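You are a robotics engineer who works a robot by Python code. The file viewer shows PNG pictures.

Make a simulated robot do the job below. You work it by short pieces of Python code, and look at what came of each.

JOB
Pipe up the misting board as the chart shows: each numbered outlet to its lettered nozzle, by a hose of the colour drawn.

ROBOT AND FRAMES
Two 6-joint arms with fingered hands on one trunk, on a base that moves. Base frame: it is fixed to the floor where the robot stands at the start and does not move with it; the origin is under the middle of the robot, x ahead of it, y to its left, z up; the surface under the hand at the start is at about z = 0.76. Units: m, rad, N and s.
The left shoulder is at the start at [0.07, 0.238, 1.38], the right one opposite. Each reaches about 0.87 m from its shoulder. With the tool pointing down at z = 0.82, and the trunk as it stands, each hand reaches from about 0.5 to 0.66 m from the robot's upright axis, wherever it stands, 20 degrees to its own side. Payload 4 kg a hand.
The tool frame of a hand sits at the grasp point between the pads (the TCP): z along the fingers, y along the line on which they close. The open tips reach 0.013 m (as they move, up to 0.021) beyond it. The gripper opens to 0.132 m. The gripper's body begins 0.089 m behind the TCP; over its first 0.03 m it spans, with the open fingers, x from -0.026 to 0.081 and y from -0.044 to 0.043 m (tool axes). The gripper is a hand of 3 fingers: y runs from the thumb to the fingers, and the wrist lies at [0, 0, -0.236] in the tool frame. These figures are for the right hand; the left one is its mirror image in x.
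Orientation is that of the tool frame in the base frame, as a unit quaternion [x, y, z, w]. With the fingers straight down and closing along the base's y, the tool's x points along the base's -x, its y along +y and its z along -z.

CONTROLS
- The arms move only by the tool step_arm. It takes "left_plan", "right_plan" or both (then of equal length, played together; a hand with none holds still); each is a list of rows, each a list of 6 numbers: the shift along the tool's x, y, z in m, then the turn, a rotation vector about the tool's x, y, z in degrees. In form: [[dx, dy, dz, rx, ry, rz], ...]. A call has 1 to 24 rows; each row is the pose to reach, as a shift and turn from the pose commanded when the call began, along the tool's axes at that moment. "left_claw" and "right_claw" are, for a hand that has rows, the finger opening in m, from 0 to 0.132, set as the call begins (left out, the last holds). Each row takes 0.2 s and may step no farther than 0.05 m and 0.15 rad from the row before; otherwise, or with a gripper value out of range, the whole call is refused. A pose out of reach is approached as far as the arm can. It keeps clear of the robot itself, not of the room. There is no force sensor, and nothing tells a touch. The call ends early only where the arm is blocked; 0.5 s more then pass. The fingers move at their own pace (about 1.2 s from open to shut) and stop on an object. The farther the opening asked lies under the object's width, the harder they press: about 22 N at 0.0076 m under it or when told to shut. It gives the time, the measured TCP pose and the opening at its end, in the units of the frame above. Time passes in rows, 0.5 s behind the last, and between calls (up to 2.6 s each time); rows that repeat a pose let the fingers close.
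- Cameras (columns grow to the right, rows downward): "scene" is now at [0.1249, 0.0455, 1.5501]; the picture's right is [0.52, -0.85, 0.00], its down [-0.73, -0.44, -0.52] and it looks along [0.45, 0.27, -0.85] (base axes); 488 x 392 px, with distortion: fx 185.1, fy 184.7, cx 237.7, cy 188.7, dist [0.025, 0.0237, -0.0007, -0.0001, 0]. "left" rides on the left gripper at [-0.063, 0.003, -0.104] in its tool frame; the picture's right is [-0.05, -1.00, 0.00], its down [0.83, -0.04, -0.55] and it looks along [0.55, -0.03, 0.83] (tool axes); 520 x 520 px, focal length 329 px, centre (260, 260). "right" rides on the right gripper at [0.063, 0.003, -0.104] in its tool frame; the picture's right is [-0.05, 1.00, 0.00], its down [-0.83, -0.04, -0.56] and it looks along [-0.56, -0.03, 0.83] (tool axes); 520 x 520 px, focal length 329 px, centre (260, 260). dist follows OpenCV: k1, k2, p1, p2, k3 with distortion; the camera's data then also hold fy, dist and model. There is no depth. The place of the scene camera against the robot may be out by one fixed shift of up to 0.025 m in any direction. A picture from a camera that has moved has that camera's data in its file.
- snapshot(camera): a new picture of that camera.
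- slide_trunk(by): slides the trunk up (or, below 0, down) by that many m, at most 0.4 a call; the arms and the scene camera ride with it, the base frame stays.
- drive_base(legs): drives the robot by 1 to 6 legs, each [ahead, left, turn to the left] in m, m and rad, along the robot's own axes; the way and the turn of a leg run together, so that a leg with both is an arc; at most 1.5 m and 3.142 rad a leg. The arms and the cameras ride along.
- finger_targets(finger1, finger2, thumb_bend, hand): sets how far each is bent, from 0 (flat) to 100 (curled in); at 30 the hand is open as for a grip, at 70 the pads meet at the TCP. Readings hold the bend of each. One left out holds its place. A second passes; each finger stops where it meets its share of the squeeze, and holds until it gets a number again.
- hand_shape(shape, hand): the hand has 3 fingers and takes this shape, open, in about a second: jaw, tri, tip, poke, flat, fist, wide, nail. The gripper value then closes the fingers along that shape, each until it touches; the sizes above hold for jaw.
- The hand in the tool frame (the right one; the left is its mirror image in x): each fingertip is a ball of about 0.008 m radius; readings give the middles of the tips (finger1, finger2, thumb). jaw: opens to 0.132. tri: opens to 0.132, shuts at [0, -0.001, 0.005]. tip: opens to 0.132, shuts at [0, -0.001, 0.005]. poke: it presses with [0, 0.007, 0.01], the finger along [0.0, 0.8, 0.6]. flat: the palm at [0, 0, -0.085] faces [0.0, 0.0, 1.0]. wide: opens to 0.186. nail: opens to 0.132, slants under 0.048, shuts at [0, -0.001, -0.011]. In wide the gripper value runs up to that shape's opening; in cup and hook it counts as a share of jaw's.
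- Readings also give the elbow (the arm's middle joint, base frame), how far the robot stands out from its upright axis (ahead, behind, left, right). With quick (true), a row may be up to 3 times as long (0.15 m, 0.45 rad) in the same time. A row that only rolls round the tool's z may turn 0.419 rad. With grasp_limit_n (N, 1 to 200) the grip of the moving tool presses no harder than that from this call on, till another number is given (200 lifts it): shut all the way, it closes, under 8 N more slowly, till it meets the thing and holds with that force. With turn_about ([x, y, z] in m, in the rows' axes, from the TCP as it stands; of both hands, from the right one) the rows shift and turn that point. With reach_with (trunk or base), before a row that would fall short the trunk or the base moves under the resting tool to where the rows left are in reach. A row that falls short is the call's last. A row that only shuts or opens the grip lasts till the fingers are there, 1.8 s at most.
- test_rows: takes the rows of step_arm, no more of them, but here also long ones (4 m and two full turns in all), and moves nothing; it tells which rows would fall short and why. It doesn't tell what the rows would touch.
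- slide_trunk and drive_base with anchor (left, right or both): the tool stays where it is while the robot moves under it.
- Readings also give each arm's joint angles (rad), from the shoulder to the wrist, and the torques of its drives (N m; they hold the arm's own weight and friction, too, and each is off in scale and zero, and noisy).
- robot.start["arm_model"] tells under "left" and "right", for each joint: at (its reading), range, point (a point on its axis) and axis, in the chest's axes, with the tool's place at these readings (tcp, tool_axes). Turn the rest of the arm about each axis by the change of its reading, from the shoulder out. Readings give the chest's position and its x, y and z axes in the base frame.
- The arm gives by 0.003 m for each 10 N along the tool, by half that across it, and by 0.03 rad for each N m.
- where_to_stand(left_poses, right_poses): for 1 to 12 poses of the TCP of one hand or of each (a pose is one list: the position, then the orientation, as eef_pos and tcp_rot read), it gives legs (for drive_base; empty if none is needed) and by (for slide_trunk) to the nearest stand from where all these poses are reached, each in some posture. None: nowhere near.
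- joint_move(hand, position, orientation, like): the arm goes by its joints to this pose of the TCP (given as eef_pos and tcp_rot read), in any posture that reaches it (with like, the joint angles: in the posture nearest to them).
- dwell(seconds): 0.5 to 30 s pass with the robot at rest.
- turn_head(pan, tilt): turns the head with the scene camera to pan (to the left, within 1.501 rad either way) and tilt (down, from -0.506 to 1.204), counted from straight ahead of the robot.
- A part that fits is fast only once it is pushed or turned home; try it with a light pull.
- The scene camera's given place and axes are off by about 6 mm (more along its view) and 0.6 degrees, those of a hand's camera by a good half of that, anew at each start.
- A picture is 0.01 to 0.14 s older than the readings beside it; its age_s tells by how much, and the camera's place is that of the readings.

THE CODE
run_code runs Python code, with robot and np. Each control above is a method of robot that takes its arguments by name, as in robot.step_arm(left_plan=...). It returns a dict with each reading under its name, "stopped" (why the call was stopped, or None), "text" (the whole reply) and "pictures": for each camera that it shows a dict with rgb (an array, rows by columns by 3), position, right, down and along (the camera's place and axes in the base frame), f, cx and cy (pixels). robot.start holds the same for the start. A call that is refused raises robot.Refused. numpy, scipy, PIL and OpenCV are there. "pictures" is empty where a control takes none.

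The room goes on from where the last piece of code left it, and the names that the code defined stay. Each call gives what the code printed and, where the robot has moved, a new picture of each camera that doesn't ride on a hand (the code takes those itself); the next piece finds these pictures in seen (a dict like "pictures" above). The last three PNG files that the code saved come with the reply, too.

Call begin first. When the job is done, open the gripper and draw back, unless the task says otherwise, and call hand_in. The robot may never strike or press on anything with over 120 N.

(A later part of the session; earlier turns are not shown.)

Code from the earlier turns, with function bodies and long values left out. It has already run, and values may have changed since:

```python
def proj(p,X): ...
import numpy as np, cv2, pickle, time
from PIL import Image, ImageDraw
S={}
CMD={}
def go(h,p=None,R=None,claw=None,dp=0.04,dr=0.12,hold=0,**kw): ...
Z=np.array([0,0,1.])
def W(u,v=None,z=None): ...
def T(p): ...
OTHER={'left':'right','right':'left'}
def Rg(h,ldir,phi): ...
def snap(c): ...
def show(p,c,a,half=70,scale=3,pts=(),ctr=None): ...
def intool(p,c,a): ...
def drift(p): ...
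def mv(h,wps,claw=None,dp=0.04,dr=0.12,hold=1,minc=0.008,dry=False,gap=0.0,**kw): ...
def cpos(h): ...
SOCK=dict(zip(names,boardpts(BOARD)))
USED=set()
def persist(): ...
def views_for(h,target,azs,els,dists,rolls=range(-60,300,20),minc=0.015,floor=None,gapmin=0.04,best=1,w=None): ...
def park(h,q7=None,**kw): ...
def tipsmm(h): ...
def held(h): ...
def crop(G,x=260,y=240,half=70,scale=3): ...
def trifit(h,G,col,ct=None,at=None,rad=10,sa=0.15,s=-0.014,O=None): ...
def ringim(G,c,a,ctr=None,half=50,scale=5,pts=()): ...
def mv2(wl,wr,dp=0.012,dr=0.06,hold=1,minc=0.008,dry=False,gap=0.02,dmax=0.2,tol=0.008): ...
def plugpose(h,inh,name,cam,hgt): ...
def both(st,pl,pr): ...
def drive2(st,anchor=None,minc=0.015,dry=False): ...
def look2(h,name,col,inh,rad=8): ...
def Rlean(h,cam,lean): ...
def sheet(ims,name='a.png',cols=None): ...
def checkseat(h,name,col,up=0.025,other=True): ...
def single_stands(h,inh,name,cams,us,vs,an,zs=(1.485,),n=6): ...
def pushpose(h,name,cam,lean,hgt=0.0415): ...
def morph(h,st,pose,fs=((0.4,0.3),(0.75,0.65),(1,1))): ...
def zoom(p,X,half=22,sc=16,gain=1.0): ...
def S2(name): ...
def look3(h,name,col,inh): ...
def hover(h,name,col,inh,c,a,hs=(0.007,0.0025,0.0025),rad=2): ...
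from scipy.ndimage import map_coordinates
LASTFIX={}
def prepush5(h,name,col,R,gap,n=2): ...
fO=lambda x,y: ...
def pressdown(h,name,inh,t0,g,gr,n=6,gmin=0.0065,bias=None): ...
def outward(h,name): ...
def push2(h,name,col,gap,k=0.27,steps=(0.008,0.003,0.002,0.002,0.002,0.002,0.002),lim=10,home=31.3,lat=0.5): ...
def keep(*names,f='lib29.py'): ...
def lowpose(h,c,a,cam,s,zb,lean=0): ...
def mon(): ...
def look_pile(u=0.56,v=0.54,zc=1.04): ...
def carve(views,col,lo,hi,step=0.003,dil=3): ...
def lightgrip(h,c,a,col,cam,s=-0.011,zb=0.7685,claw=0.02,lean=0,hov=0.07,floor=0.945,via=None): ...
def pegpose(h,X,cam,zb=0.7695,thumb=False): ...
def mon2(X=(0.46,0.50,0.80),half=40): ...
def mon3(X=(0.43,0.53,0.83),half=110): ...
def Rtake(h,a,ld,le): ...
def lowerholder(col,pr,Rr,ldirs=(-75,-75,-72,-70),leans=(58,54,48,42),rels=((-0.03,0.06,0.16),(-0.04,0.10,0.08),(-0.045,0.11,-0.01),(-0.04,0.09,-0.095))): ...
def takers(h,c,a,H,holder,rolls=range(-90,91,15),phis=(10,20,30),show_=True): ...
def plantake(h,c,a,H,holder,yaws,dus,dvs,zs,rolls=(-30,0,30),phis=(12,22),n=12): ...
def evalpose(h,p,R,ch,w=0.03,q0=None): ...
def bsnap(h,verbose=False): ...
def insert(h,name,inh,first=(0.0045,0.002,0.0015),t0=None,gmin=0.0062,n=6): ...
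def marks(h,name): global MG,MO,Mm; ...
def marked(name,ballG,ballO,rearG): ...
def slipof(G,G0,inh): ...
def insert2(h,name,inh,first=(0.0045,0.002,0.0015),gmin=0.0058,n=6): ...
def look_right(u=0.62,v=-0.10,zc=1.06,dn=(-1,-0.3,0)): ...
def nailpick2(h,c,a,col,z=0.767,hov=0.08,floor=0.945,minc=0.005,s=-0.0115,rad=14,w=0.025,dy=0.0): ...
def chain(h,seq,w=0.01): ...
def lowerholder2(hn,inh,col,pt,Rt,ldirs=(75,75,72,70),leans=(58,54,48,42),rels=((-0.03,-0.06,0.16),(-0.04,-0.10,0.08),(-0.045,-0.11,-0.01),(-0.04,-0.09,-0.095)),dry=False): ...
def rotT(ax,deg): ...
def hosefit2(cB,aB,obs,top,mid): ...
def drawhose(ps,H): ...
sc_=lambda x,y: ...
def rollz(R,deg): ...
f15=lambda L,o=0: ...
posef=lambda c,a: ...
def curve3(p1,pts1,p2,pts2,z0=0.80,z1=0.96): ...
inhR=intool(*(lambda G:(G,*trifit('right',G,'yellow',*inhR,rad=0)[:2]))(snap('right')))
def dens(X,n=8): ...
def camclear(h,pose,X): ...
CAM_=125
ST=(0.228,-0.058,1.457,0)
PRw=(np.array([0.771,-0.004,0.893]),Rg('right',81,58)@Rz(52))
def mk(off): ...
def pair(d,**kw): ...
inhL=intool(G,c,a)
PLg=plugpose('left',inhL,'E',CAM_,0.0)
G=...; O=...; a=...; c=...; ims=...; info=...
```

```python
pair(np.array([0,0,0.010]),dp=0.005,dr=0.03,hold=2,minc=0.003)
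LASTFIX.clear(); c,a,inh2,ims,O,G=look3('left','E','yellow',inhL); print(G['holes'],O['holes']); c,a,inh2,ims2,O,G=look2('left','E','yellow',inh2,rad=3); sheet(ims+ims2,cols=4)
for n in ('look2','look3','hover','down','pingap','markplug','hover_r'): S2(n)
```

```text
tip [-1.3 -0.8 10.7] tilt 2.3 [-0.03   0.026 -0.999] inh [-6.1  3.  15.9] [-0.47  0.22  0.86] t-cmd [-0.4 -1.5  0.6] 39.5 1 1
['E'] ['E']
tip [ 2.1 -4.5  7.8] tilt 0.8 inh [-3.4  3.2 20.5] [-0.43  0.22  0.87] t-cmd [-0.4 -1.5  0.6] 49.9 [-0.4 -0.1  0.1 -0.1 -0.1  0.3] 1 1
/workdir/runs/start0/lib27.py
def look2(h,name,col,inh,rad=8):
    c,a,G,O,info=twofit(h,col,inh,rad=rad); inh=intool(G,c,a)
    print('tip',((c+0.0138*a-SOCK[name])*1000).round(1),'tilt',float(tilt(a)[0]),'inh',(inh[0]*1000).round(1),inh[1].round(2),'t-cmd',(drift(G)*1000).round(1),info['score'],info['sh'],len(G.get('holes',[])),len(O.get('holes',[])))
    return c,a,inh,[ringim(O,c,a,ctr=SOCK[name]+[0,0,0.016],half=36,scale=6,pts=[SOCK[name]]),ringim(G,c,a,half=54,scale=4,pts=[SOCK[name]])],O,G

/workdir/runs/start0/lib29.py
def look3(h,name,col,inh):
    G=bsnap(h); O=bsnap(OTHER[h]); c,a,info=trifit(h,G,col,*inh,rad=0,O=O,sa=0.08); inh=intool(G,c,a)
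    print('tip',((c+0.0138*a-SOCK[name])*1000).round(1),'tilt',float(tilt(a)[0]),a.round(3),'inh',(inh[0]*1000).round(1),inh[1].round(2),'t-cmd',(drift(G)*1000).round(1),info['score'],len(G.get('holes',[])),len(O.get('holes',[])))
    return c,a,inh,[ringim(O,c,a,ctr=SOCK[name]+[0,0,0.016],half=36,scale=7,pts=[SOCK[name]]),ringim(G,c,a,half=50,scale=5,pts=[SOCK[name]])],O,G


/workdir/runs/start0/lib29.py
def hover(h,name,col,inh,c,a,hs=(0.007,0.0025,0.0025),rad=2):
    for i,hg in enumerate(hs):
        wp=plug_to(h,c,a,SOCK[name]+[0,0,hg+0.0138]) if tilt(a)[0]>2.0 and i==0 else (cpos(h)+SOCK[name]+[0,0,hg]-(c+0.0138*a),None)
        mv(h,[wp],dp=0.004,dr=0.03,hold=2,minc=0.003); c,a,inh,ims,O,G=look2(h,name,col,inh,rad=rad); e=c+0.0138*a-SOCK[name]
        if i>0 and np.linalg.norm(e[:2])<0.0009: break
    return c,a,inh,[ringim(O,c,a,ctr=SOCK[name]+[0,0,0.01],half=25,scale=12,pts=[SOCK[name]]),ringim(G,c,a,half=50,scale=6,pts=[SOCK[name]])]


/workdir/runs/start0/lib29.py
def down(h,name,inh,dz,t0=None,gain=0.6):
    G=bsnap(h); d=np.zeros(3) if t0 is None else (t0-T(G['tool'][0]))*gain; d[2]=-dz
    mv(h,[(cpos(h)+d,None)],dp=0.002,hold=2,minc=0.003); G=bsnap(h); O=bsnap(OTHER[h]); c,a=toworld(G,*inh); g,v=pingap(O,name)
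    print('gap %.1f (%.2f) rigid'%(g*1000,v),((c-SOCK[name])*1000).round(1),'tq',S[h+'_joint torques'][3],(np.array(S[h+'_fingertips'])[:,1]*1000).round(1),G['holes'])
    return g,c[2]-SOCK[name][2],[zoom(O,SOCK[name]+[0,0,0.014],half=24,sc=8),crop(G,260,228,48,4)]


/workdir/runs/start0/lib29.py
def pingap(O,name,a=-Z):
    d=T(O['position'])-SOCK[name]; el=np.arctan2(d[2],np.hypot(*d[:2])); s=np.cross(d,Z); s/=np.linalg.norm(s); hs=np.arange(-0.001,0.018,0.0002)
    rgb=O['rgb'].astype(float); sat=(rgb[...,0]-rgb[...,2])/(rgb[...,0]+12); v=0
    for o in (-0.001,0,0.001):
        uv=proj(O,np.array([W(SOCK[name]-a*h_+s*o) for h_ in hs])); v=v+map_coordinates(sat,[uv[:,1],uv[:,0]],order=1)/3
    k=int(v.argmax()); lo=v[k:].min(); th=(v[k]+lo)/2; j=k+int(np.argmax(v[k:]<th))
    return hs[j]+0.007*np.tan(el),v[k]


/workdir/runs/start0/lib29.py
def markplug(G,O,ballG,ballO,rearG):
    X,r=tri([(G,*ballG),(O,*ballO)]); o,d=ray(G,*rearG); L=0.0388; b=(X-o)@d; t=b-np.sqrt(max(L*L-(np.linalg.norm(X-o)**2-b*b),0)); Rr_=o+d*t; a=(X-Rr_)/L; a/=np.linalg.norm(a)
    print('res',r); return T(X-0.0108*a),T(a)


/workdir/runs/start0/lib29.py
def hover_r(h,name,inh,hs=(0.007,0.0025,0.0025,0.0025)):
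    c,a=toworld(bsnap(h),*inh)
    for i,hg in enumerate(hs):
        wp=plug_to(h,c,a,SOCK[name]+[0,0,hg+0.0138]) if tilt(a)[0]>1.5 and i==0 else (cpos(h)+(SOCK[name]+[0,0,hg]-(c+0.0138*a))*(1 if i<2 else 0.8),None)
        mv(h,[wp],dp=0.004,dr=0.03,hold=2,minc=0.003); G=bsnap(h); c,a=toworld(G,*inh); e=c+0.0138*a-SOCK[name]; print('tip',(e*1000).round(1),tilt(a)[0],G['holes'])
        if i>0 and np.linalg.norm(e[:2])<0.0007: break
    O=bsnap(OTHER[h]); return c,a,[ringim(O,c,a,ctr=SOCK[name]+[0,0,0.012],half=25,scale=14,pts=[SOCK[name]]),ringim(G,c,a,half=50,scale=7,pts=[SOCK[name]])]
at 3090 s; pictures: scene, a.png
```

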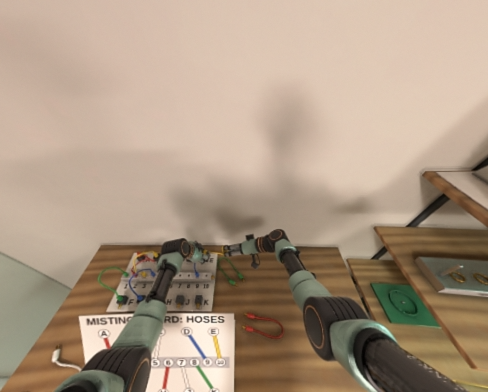

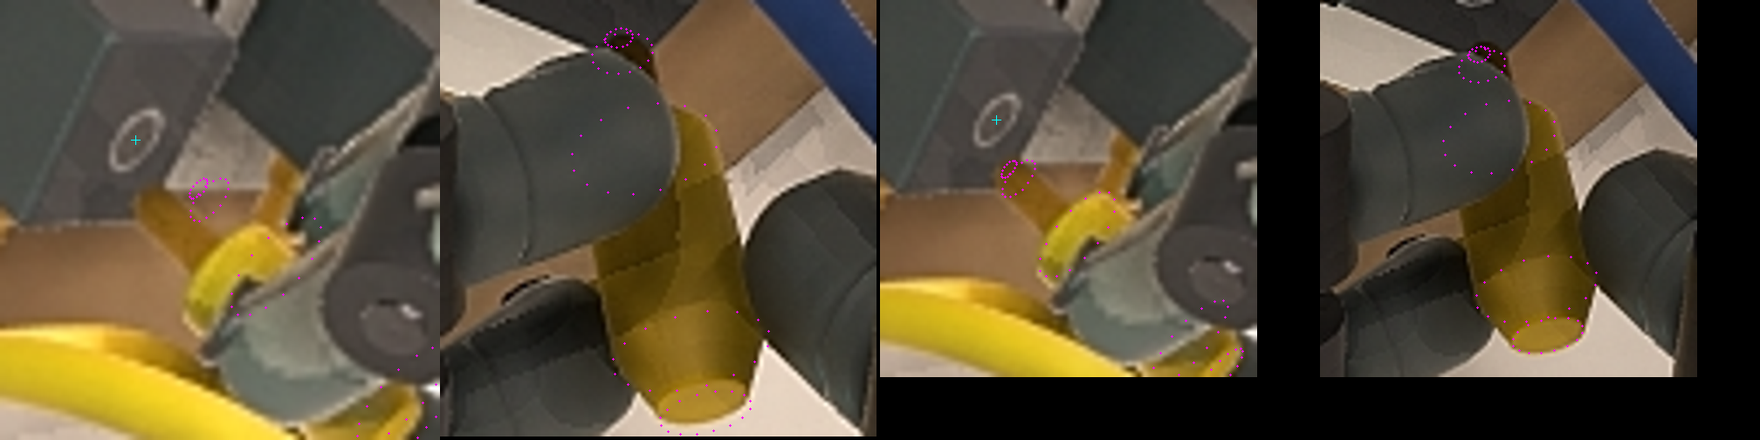

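```python
c,a,inhL,ims=hover('left','E','yellow',inh2,c,a,hs=(0.006,0.0025,0.0025,0.0025)); sheet(ims)
```

```text
tip [-0.3  0.3  5.9] tilt 1.2 inh [-2.9  3.3 21.5] [-0.44  0.23  0.87] t-cmd [-1.1 -0.6  1.1] 49.0 [-0.4 -0.   0.  -0.1 -0.1  0.5] 1 1
tip [-0.3 -0.8  2.8] tilt 1.7 inh [-2.9  3.5 21.5] [-0.43  0.24  0.87] t-cmd [-1.2 -1.   1.5] 46.8 [-0.4  0.   0.  -0.1 -0.   0.5] 1 1
at 3092 s; pictures: scene, a.png
```

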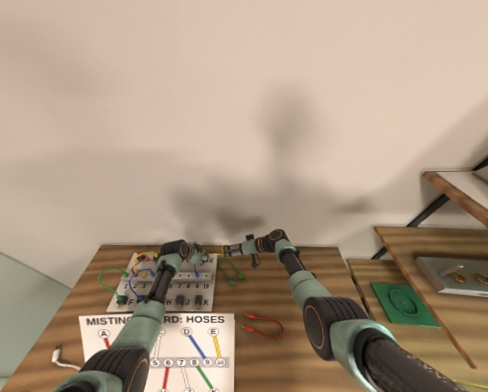

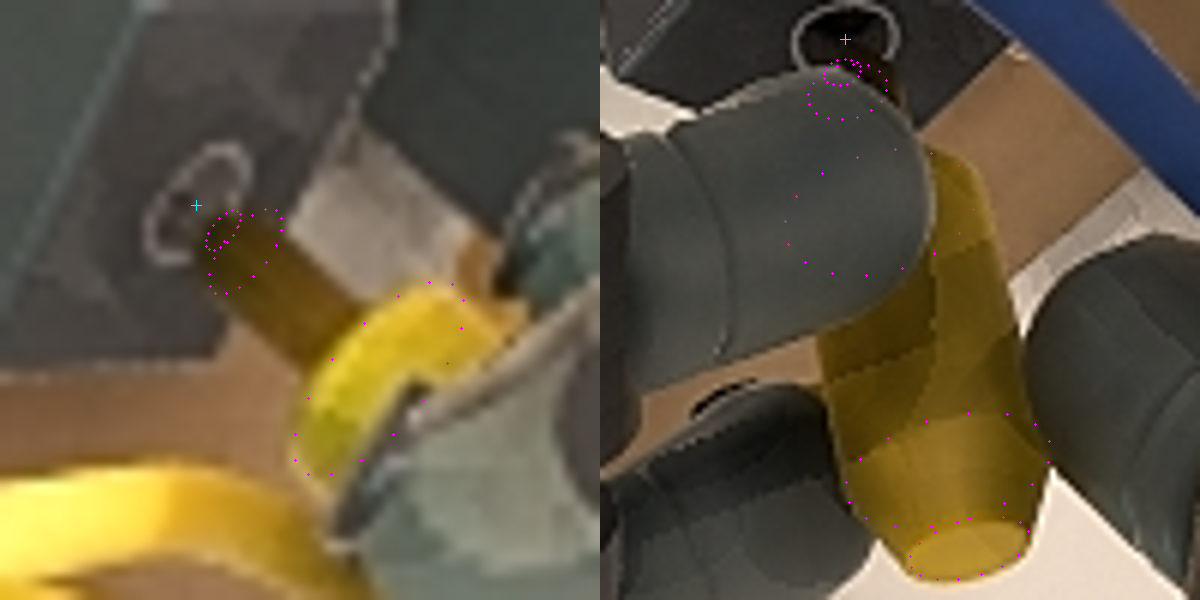

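```python
g,ims=insert('left','E',inhL); sheet(ims,cols=4)
```

```text
start 20.6
gap 18.6 (0.87) rigid [ 0.4 -0.6 12.1] tq 6.29 [  8.4  11.4 -14.1] ['arc']
gap 16.6 (0.87) rigid [-0.3 -0.6 10.8] tq 5.26 [  8.4  11.4 -14.1] ['arc']
gap 15.4 (0.86) rigid [ 0.7 -1.1  9.5] tq 5.48 [  8.4  11.4 -14.1] []
Traceback (most recent call last):
  File "code613", line 1, in <module>
    g,ims=insert('left','E',inhL); sheet(ims,cols=4)
          ~~~~~~^^^^^^^^^^^^^^^^^
  File "code531", line 6, in insert
    if g0>0.013: sheet(ims); raise Stop('not in')
                             ^^^^^^^^^^^^^^^^^^^^
Stop: not in
at 3094 s; pictures: scene, a.png
```

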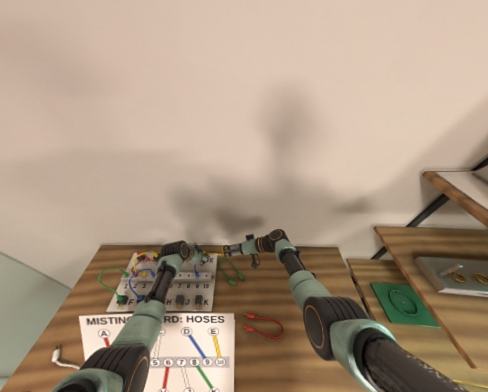

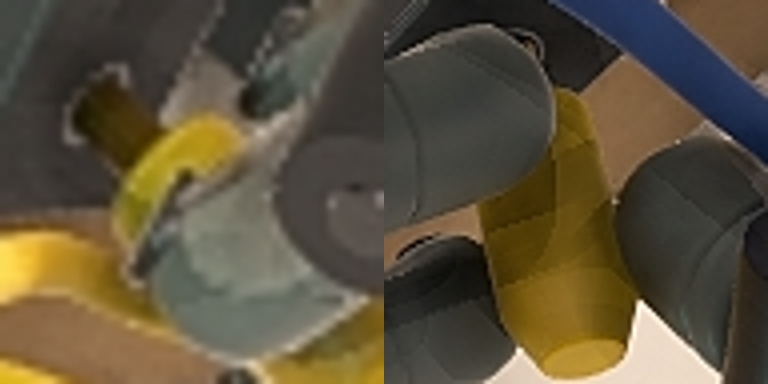

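```python
def press(h,name,col,inh,n=4,gmin=0.0058,firm=True):
    G0=snap(h); ims=[]
    if firm: go(h,claw=0.0022,hold=2,grasp_limit_n=11); print('firm',tipsmm(h),np.round(slipof(snap(h),G0,inh),4))
    stall=0; g0=None
    for k in range(n):
        mv(h,[(cpos(h)+[0,0,-0.0017],None)],dp=0.002,hold=2,minc=0.003); G=bsnap(h); O=bsnap(OTHER[h]); sl,sx,q=slipof(G,G0,inh); g=ringgap(O,name,col)
        print('gap %.1f slip %.1f side %.1f (%.2f)'%(g*1000,sl*1000,sx,q),'drift',(drift(snap(h))*1000).round(1),S[h+'_joint torques'][3],(np.array(S[h+'_fingertips'])[:,1]*1000).round(1),O['holes']); ims=ims[-4:]+[zoom(O,SOCK[name]+[0,0,0.014],half=24,sc=8),crop(G,260,228,48,4)]
        stall=stall+1 if g0 is not None and g0-g<0.0005 else 0; g0=g
        if g<gmin or stall>=2 or held(h)<0.014: break
    return g0,ims
def ringgap(O,name,col):
    """gap under a bright plug: where the brightness jumps along the pin's axis"""
    d=T(O['position'])-SOCK[name]; el=np.arctan2(d[2],np.hypot(*d[:2])); s=np.cross(d,Z); s/=np.linalg.norm(s); hs=np.arange(0.0,0.014,0.0002); v=0; lum=O['rgb'].astype(float)[...,1]
    for o in (-0.001,0,0.001):
        uv=proj(O,np.array([W(SOCK[name]+Z*h_+s*o) for h_ in hs])); v=v+map_coordinates(lum,[uv[:,1],uv[:,0]],order=1)/3
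    j=int(np.argmax(np.convolve(np.gradient(v),np.ones(3),'same'))); return hs[j]+0.007*np.tan(el)
O=bsnap('right'); print(O['holes'],ringgap(O,'E','yellow'))
g,ims=press('left','E','yellow',inhL,n=3); sheet(ims,cols=4)
```

```text
['arc'] 0.010781843759520151
firm [[-12.2, 8.4, 5.3], [12.0, 11.4, 5.6], [-0.2, -12.3, 4.0]] [ 0.0006 -3.      0.9247]
gap 9.0 slip 0.8 side -3.0 (0.93) drift [-0.9 -0.5  2. ] 6.07 [  8.4  11.4 -12.3] ['6', 'arc']
gap 7.0 slip 0.8 side -3.3 (0.93) drift [0.1 0.4 1.3] 6.97 [  8.4  11.4 -12.3] ['6', 'arc']
gap 6.2 slip 0.9 side -3.0 (0.93) drift [-1.1  0.4  2.3] 5.9 [  8.4  11.4 -12.3] ['6', 'arc']
at 3098 s; pictures: scene, a.png
```

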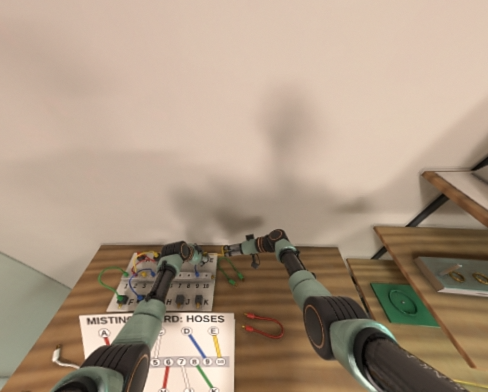

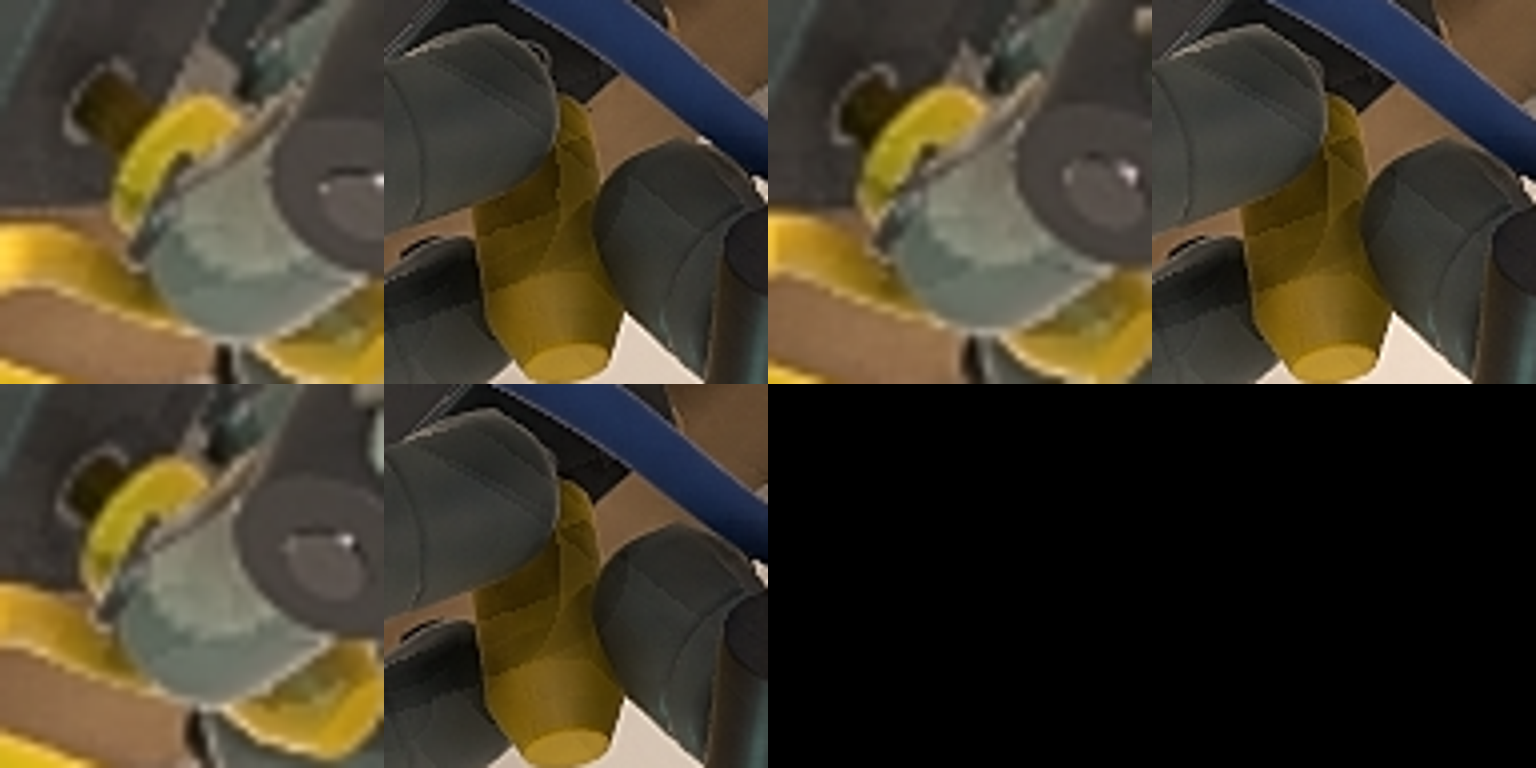

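```python
g,ims=press('left','E','yellow',inhL,n=2,gmin=0.0042,firm=False); sheet(ims,cols=4); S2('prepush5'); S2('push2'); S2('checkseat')
```

```text
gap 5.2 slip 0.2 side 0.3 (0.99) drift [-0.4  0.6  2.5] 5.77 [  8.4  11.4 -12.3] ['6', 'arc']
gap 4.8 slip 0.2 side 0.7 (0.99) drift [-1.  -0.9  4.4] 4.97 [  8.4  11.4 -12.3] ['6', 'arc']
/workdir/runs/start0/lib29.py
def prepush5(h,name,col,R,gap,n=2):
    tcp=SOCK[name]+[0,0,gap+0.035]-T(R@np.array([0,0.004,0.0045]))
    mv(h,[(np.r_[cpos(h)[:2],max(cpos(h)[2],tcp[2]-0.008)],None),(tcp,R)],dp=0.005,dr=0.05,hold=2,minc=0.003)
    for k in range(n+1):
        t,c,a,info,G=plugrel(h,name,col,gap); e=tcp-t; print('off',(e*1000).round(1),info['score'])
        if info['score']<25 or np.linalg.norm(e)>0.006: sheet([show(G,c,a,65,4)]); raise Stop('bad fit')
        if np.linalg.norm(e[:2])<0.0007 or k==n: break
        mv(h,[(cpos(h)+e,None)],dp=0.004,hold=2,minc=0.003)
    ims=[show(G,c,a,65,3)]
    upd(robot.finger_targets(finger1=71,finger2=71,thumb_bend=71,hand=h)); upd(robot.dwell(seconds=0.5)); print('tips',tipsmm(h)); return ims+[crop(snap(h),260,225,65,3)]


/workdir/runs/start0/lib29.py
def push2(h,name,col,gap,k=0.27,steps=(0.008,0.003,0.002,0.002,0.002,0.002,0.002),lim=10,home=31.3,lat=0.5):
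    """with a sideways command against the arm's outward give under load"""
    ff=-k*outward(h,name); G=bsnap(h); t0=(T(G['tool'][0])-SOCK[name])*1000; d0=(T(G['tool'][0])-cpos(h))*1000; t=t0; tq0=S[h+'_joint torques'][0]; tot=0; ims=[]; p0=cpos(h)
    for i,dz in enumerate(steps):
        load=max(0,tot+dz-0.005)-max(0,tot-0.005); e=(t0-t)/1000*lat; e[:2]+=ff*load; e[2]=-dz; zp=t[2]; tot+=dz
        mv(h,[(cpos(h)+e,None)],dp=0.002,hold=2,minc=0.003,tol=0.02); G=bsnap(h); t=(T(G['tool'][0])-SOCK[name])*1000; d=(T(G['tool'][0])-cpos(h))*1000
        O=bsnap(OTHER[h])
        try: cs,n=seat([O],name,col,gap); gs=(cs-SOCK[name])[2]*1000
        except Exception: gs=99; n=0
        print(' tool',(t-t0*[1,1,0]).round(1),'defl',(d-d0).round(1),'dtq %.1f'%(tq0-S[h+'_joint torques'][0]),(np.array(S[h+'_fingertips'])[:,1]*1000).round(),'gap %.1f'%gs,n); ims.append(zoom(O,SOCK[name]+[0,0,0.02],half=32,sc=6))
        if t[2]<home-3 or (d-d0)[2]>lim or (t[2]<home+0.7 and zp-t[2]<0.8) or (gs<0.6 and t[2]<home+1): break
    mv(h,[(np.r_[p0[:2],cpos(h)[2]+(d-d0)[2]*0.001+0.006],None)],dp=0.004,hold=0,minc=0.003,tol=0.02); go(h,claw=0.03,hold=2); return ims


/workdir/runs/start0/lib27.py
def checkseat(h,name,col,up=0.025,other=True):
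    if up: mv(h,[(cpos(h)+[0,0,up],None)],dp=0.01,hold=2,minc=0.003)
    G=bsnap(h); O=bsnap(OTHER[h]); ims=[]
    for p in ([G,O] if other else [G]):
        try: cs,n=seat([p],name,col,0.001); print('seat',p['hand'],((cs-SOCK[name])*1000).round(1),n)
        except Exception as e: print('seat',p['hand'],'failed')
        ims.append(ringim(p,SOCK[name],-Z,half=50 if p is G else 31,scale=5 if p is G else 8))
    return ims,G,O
at 3099 s; pictures: scene, a.png
```

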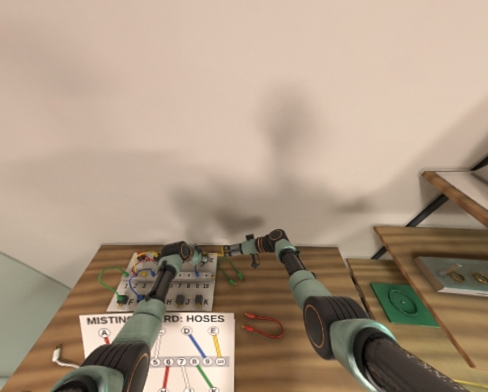

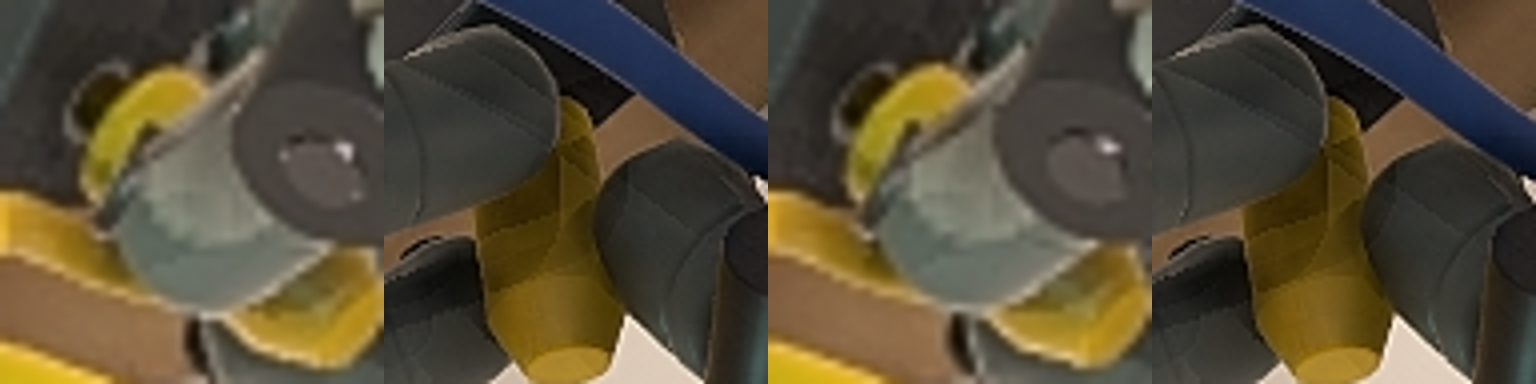

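```python
TARGET=None
mv('left',[(cpos('left')+[0,0,0.0025],None)],dp=0.002,hold=1,minc=0.003); go('left',claw=0.02,hold=2,grasp_limit_n=200); ims=[crop(snap('left'),290,210,130,2)]
mv('left',[(cpos('left')+[0,0,0.016],None)],dp=0.006,hold=1,minc=0.003); ims.append(crop(snap('left'),290,210,130,2))
for cam in (125,140):
  for st in ((0.235,-0.06,1.44,0),(0.23,-0.065,1.445,0)): both(st,pushpose('left','E',cam,0,0.022),(cpos('right'),CMD['right'][1])); drive2(st,anchor='both',dry=True)
O=bsnap('right'); sheet(ims+[zoom(O,SOCK['E']+[0,0,0.025],half=52,sc=5)],cols=4); print(ringgap(O,'E','yellow'))
```

```text
(0.235, -0.06, 1.44, 0) True L ([0.6, -0.11, 0.0, 0.65, -0.1, -1.26, -2.44], 0.21, 0.035, 'wall') R ([0.41, -0.17, 0.0, 0.81, 0.93, -1.16, -2.4], 0.1, 0.079, 'wall') gap 0.051 d 0.137
order turn fails reach right [ 0.41 -0.17  0.    0.79  0.93 -1.15 -2.41] 0.018
order move fails reach right [ 0.41 -0.17  0.    0.79  0.93 -1.15 -2.41] 0.018
drive None None
(0.23, -0.065, 1.445, 0) True L ([0.64, -0.1, 0.0, 0.55, -0.09, -1.2, -2.44], 0.24, 0.035, 'wall') R ([0.45, -0.18, 0.0, 0.72, 0.94, -1.12, -2.43], 0.11, 0.079, 'wall') gap 0.051 d 0.137
order turn fails reach right [ 0.43 -0.18  0.    0.75  0.93 -1.13 -2.42] 0.018
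order move fails reach right [ 0.43 -0.18  0.    0.75  0.93 -1.13 -2.42] 0.018
drive None None
(0.235, -0.06, 1.44, 0) True L ([0.59, -0.11, 0.0, 0.66, -0.1, -1.26, -2.18], 0.21, 0.041, 'wall') R ([0.41, -0.17, 0.0, 0.81, 0.93, -1.16, -2.4], 0.1, 0.079, 'wall') gap 0.047 d 0.137
order turn fails reach right [ 0.41 -0.17  0.    0.79  0.93 -1.15 -2.41] 0.018
order move fails reach right [ 0.41 -0.17  0.    0.79  0.93 -1.15 -2.41] 0.018
drive None None
(0.23, -0.065, 1.445, 0) True L ([0.64, -0.1, 0.0, 0.57, -0.09, -1.21, -2.18], 0.24, 0.041, 'wall') R ([0.45, -0.18, 0.0, 0.72, 0.94, -1.12, -2.43], 0.11, 0.079, 'wall') gap 0.047 d 0.137
order turn fails reach right [ 0.43 -0.18  0.    0.75  0.93 -1.13 -2.42] 0.018
order move fails reach right [ 0.43 -0.18  0.    0.75  0.93 -1.13 -2.42] 0.018
drive None None
0.004775367554719396
at 3103 s; pictures: scene, a.png
```

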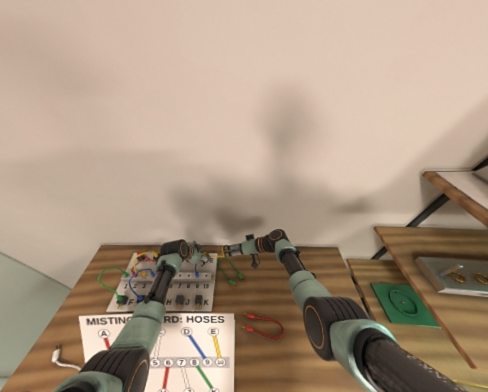

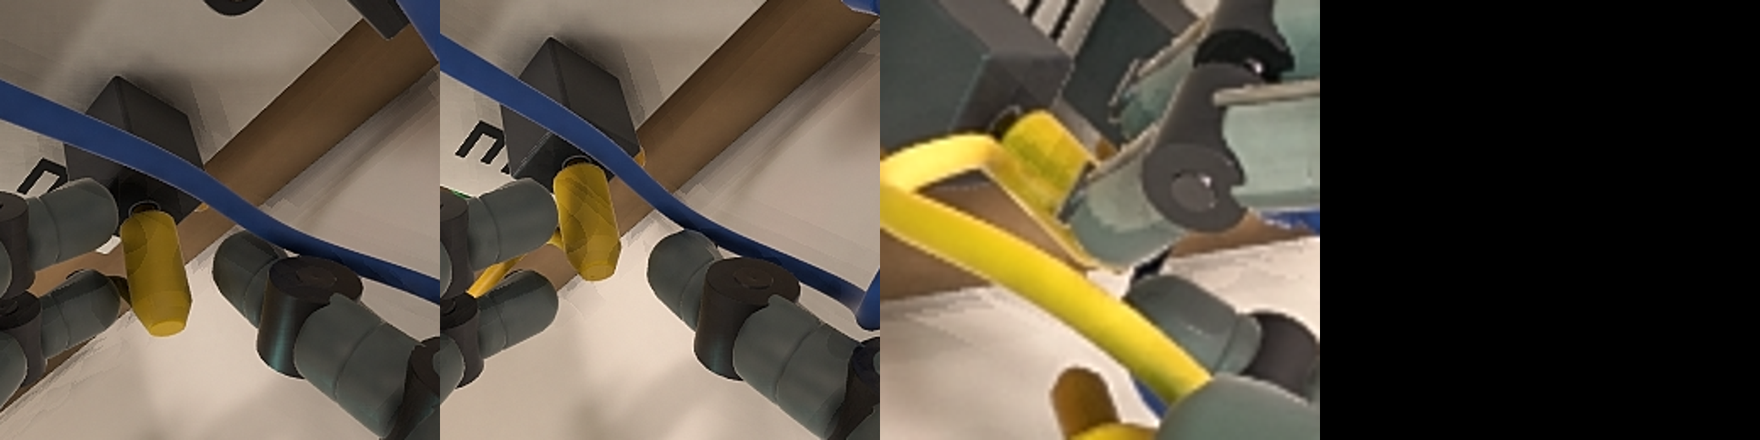

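```python
mv('right',[(cpos('right')+[0,-0.008,0],None)],dp=0.004,hold=0)
drive2((0.23,-0.052,1.443,0),anchor='both')
im=prepush5('left','E','yellow',Rlean('left',128,0),0.0047); O=bsnap('right'); sheet(im+[crop(snap('left'),290,210,130,2),zoom(O,SOCK['E']+[0,0,0.025],half=52,sc=5)],cols=4)
```

```text
at [ 0.232 -0.049  1.444  0.286]
off [0.3 0.4 0.1] 27.2
tips [[-12.3, 6.0, 4.4], [11.8, 5.8, 4.1], [-0.1, -6.1, 3.9]]
at 3110 s; pictures: scene, a.png
```

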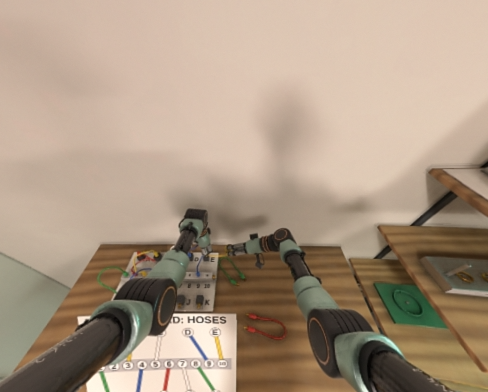

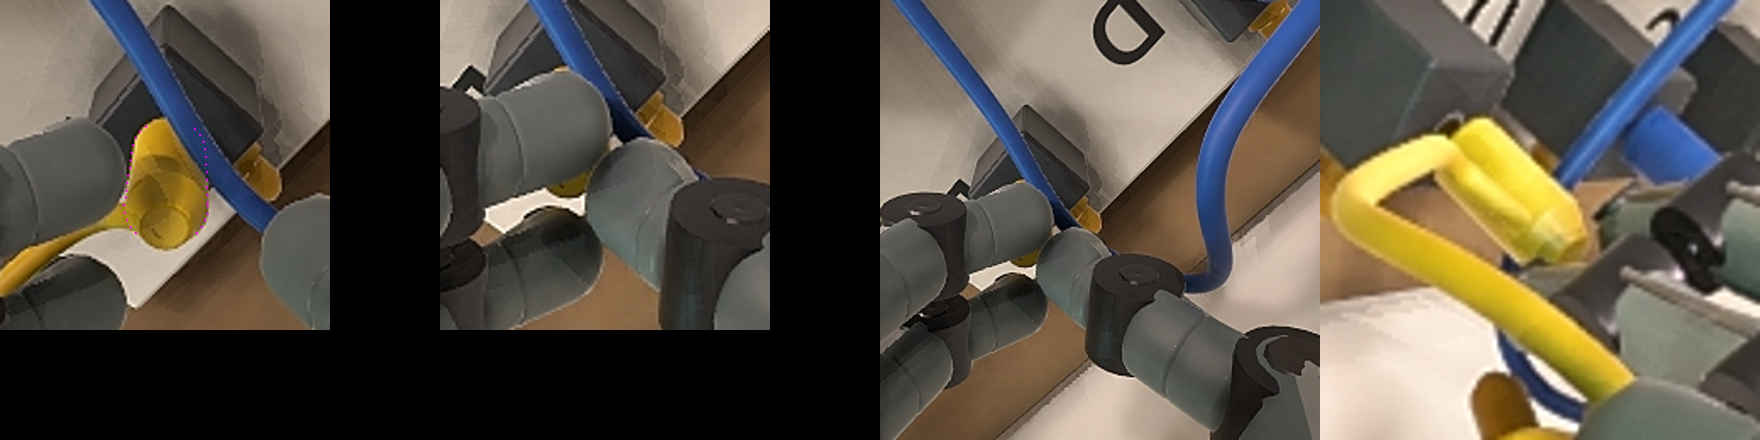

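```python
mv('right',[(cpos('right')+[0,-0.006,0.02],None)],dp=0.004,hold=2); O=bsnap('right'); im0=[zoom(O,SOCK['E']+[0,0,0.02],half=32,sc=6)]; print(trifit('right',O,'yellow',*inhR)[2])
ims=push2('left','E','yellow',0.0047,k=0.35); im,G,O=checkseat('left','E','yellow',up=0.012); sheet(im0+ims+[i.resize((384,384)) for i in im],cols=4)
```

```text
{'n': [52], 'med': 0.26, 'score': 42.9, 's': -0.0142, 'ct': array([ 5.4, -0.7, 17.5]), 'at': array([ 0.383, -0.243,  0.891])}
 tool [-1.  -0.8 37.7] defl [ 0.1 -0.9  0.6] dtq 1.8 [ 6.  6. -8.] gap 4.8 [31]
 tool [-0.6 -0.  37.9] defl [ 1.  -0.7  3.8] dtq 4.1 [ 4.  4. -9.] gap 4.4 [29]
 tool [-1.1 -0.1 36.5] defl [ 0.9 -0.9  4.5] dtq 4.9 [ 5.  4. -8.] gap 3.8 [31]
 tool [-0.8  0.2 34.3] defl [ 1.3 -0.8  4.2] dtq 4.5 [ 5.  4. -8.] gap 1.6 [28]
 tool [-1.   0.2 32.5] defl [ 1.4 -0.8  4.4] dtq 4.4 [ 3.  4. -8.] gap -0.0 [29]
 tool [-1.   0.2 32.2] defl [ 1.6 -0.8  6.2] dtq 5.2 [ 3.  4. -8.] gap -0.0 [29]
seat left [0.1 0.  0.8] [28]
seat right [-0.7  0.  -0.3] [34]
at 3121 s; pictures: scene, a.png
```

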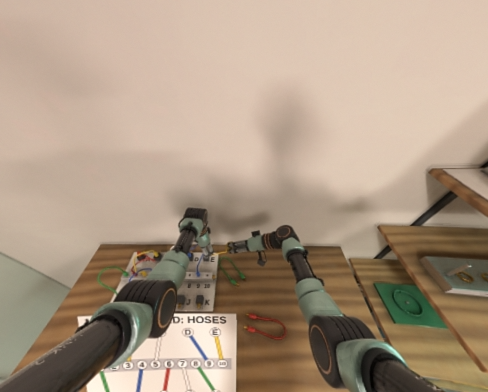

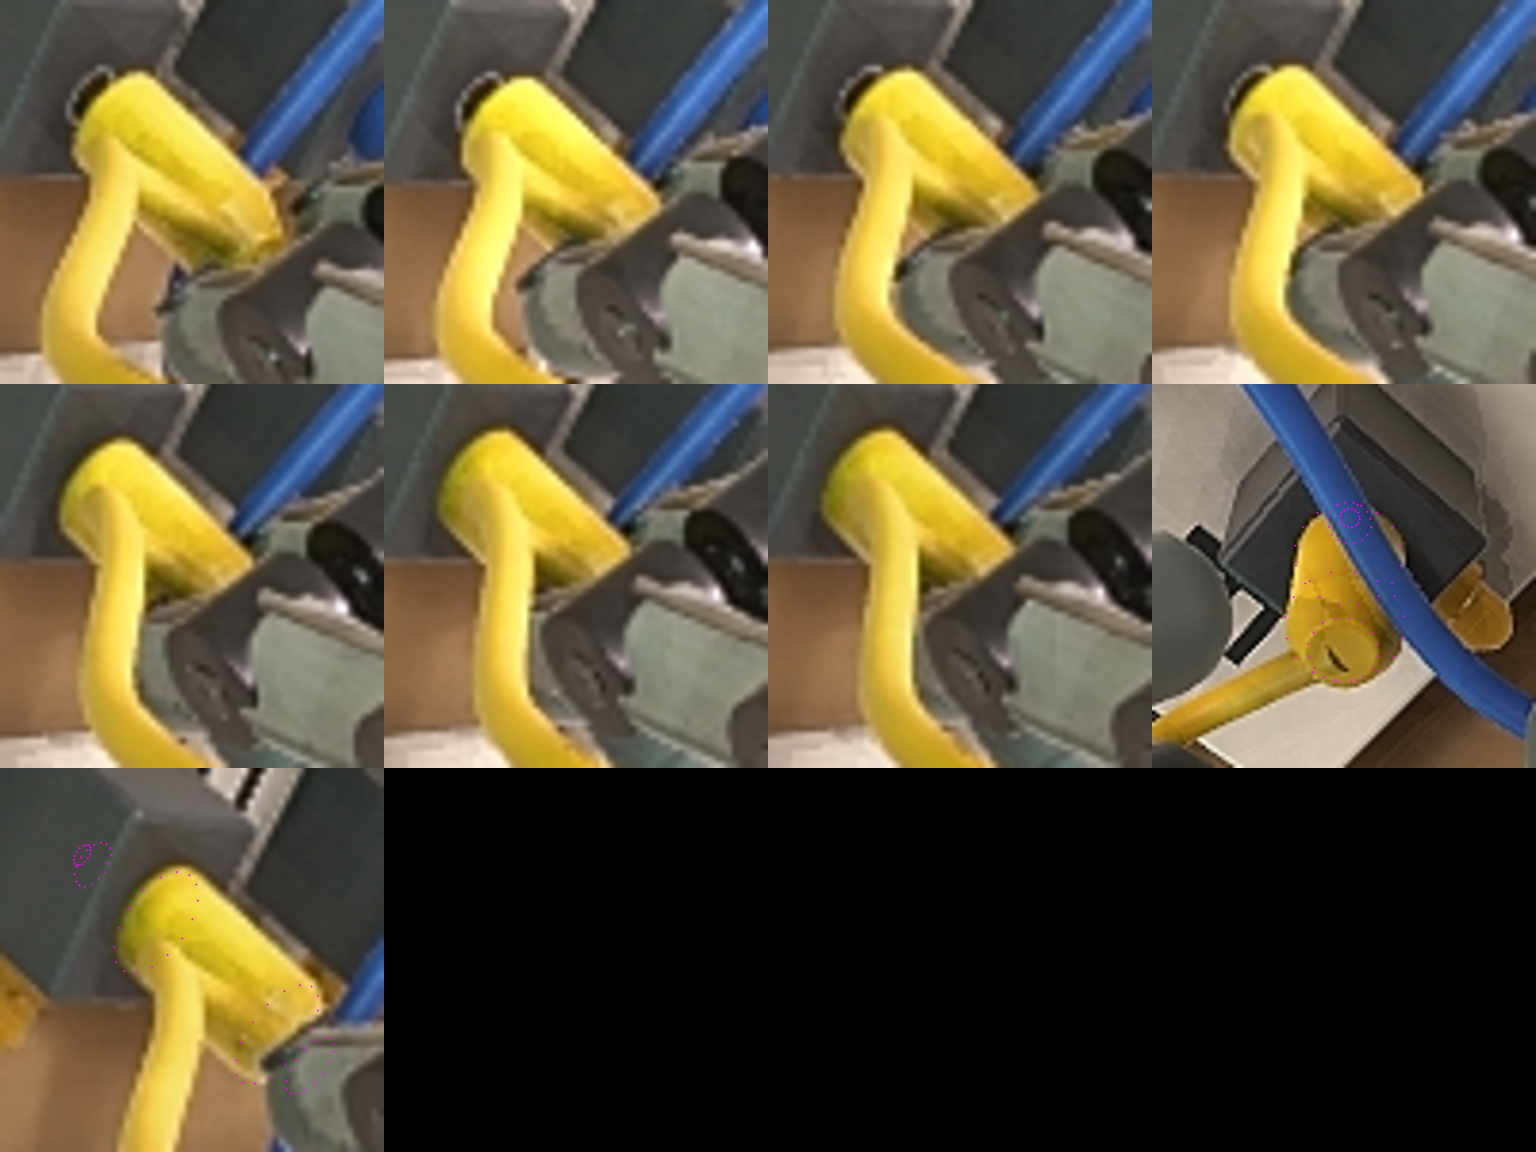

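```python
USED.add('E'); persist()
mv('left',[(cpos('left')+[-0.003,0,0.035],None),(cpos('left')+[-0.04,0.02,0.15],Rg('left',128+180,12))],dp=0.012,hold=0,minc=0.003)
GR=bsnap('right'); c_,a_,info=trifit('right',GR,'yellow',*inhR); print(info,tipsmm('right')); inhR=intool(GR,c_,a_); sheet([show(GR,c_,a_,62,4),Image.fromarray(GR['rgb'])])
S9=single_stands('right',inhR,'10',(-105,-118,-130),(0.15,0.19,0.22),(0.0,0.04,0.08,0.12),(0,15,30))
S9.sort(key=lambda s:-min(s[2],s[3]*5))
for s in S9[:16]: print(s[:6],s[6].round(2))
```

```text
{'n': [51], 'med': 0.23, 'score': 43.9, 's': -0.0142, 'ct': array([ 5.4, -0.7, 17.5]), 'at': array([ 0.385, -0.24 ,  0.891])} [[12.2, 10.6, 5.6], [-11.7, 10.2, 5.1], [-0.5, -11.7, 4.2]]
((0.19, 0.0, 1.485, 30), -105, 0.34, 0.069, 'chart', 0.8) [ 0.32  0.09  0.    0.8   0.62 -1.1  -2.66]
((0.15, 0.0, 1.485, 30), -118, 0.38, 0.068, 'chart', 0.7) [ 0.38  0.11  0.    0.7   0.65 -0.98 -2.5 ]
((0.22, 0.0, 1.485, 30), -105, 0.32, 0.065, 'chart', 0.96) [ 0.21  0.07  0.    0.96  0.58 -1.13 -2.61]
((0.19, 0.0, 1.485, 30), -118, 0.34, 0.062, 'chart', 0.95) [ 0.22  0.08  0.    0.95  0.59 -1.03 -2.42]
((0.19, 0.04, 1.485, 30), -105, 0.32, 0.061, 'chart', 0.88) [ 0.25  0.16  0.    0.88  0.68 -1.14 -2.69]
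((0.15, 0.04, 1.485, 30), -118, 0.43, 0.06, 'chart', 0.8) [ 0.3   0.17  0.    0.8   0.71 -1.02 -2.52]
((0.22, 0.0, 1.485, 30), -118, 0.31, 0.06, 'chart', 1.08) [ 0.12  0.05  0.    1.08  0.55 -1.04 -2.38]
((0.22, 0.04, 1.485, 30), -105, 0.37, 0.059, 'chart', 1.03) [ 0.14  0.14  0.    1.03  0.66 -1.15 -2.64]
((0.19, 0.08, 1.485, 30), -105, 0.29, 0.057, 'chart', 0.94) [ 0.19  0.23  0.    0.94  0.76 -1.16 -2.72]
((0.22, 0.08, 1.485, 30), -105, 0.34, 0.056, 'chart', 1.08) [ 0.08  0.21  0.    1.08  0.74 -1.17 -2.66]
((0.19, 0.04, 1.485, 30), -118, 0.41, 0.056, 'chart', 1.02) [ 0.15  0.15  0.    1.02  0.67 -1.05 -2.44]
((0.22, 0.04, 1.485, 30), -118, 0.38, 0.056, 'chart', 1.14) [ 0.05  0.13  0.    1.14  0.64 -1.06 -2.4 ]
((0.22, 0.12, 1.485, 30), -105, 0.3, 0.055, 'chart', 1.11) [ 0.03  0.29  0.    1.11  0.83 -1.17 -2.7 ]
((0.15, 0.08, 1.485, 30), -118, 0.45, 0.055, 'chart', 0.86) [ 0.24  0.24  0.    0.86  0.79 -1.05 -2.55]
((0.22, 0.08, 1.485, 30), -118, 0.46, 0.054, 'chart', 1.19) [-0.01  0.21  0.    1.19  0.73 -1.07 -2.43]
((0.22, 0.12, 1.485, 30), -118, 0.53, 0.054, 'chart', 1.21) [-0.06  0.29  0.    1.21  0.82 -1.06 -2.47]
at 3125 s; pictures: scene, a.png
```

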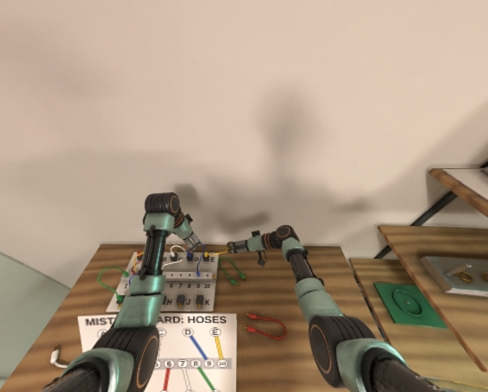

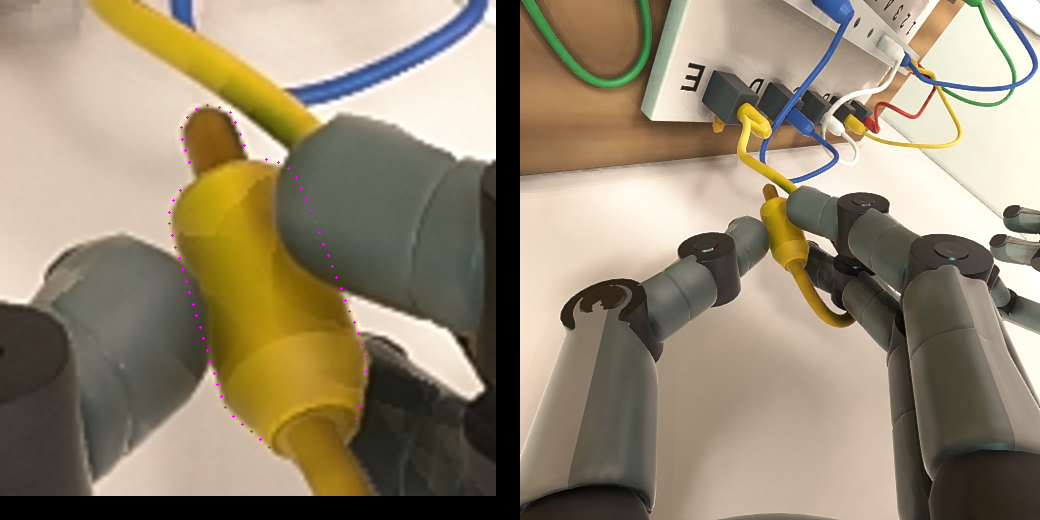

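```python
park('left'); CAM_=-118
P9=plugpose('right',inhR,'10',CAM_,0.06); P9=(P9[0]+[0.004,-0.012,0],P9[1]); print(P9[0])
morph('right',(0.15,0.06,1.485,30),P9)
GR=snap('right'); c_,a_,info=trifit('right',GR,'yellow',*inhR); print(info,tipsmm('right')); inhR=intool(GR,c_,a_)
vs=views_for('left',SOCK['10']+[0,0,0.015],[105,115,125,135],[28,36],[0.34,0.40,0.46],floor=0.94,best=8,rolls=range(-180,180,20))
for v in vs: print({k:(round(float(v[k]),3)) for k in('az','el','d','roll','clear','gap')},v['p'])
sheet([Image.fromarray(GR['rgb']).resize((780,780)),zoom(snap('scene'),SOCK['10']+[0.03,0,0.05],half=39,sc=10)])
```

```text
[0.7105 0.074  0.8969]
drive turn (np.float64(0.068), ('left', 'chart'))
at [ 0.197 -0.006  1.458 11.746]
drive turn (np.float64(0.056), ('left', 'chart'))
at [ 0.174  0.032  1.474 22.918]
drive turn (np.float64(0.07), ('left', 'chart'))
at [ 0.151  0.056  1.484 29.966]
{'n': [51], 'med': 0.38, 'score': 37.1, 's': -0.0136, 'ct': array([ 5.2, -0.8, 16.9]), 'at': array([ 0.381, -0.254,  0.889])} [[12.2, 10.6, 5.6], [-11.7, 10.2, 5.1], [-0.5, -11.7, 4.2]]
{'az': 105.0, 'el': 28.0, 'd': 0.46, 'roll': -160.0, 'clear': 0.036, 'gap': 0.27} [0.6266 0.3778 0.9708]
{'az': 105.0, 'el': 36.0, 'd': 0.46, 'roll': -80.0, 'clear': 0.03, 'gap': 0.246} [0.6406 0.3532 1.0157]
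at 3145 s; pictures: scene, a.png
```

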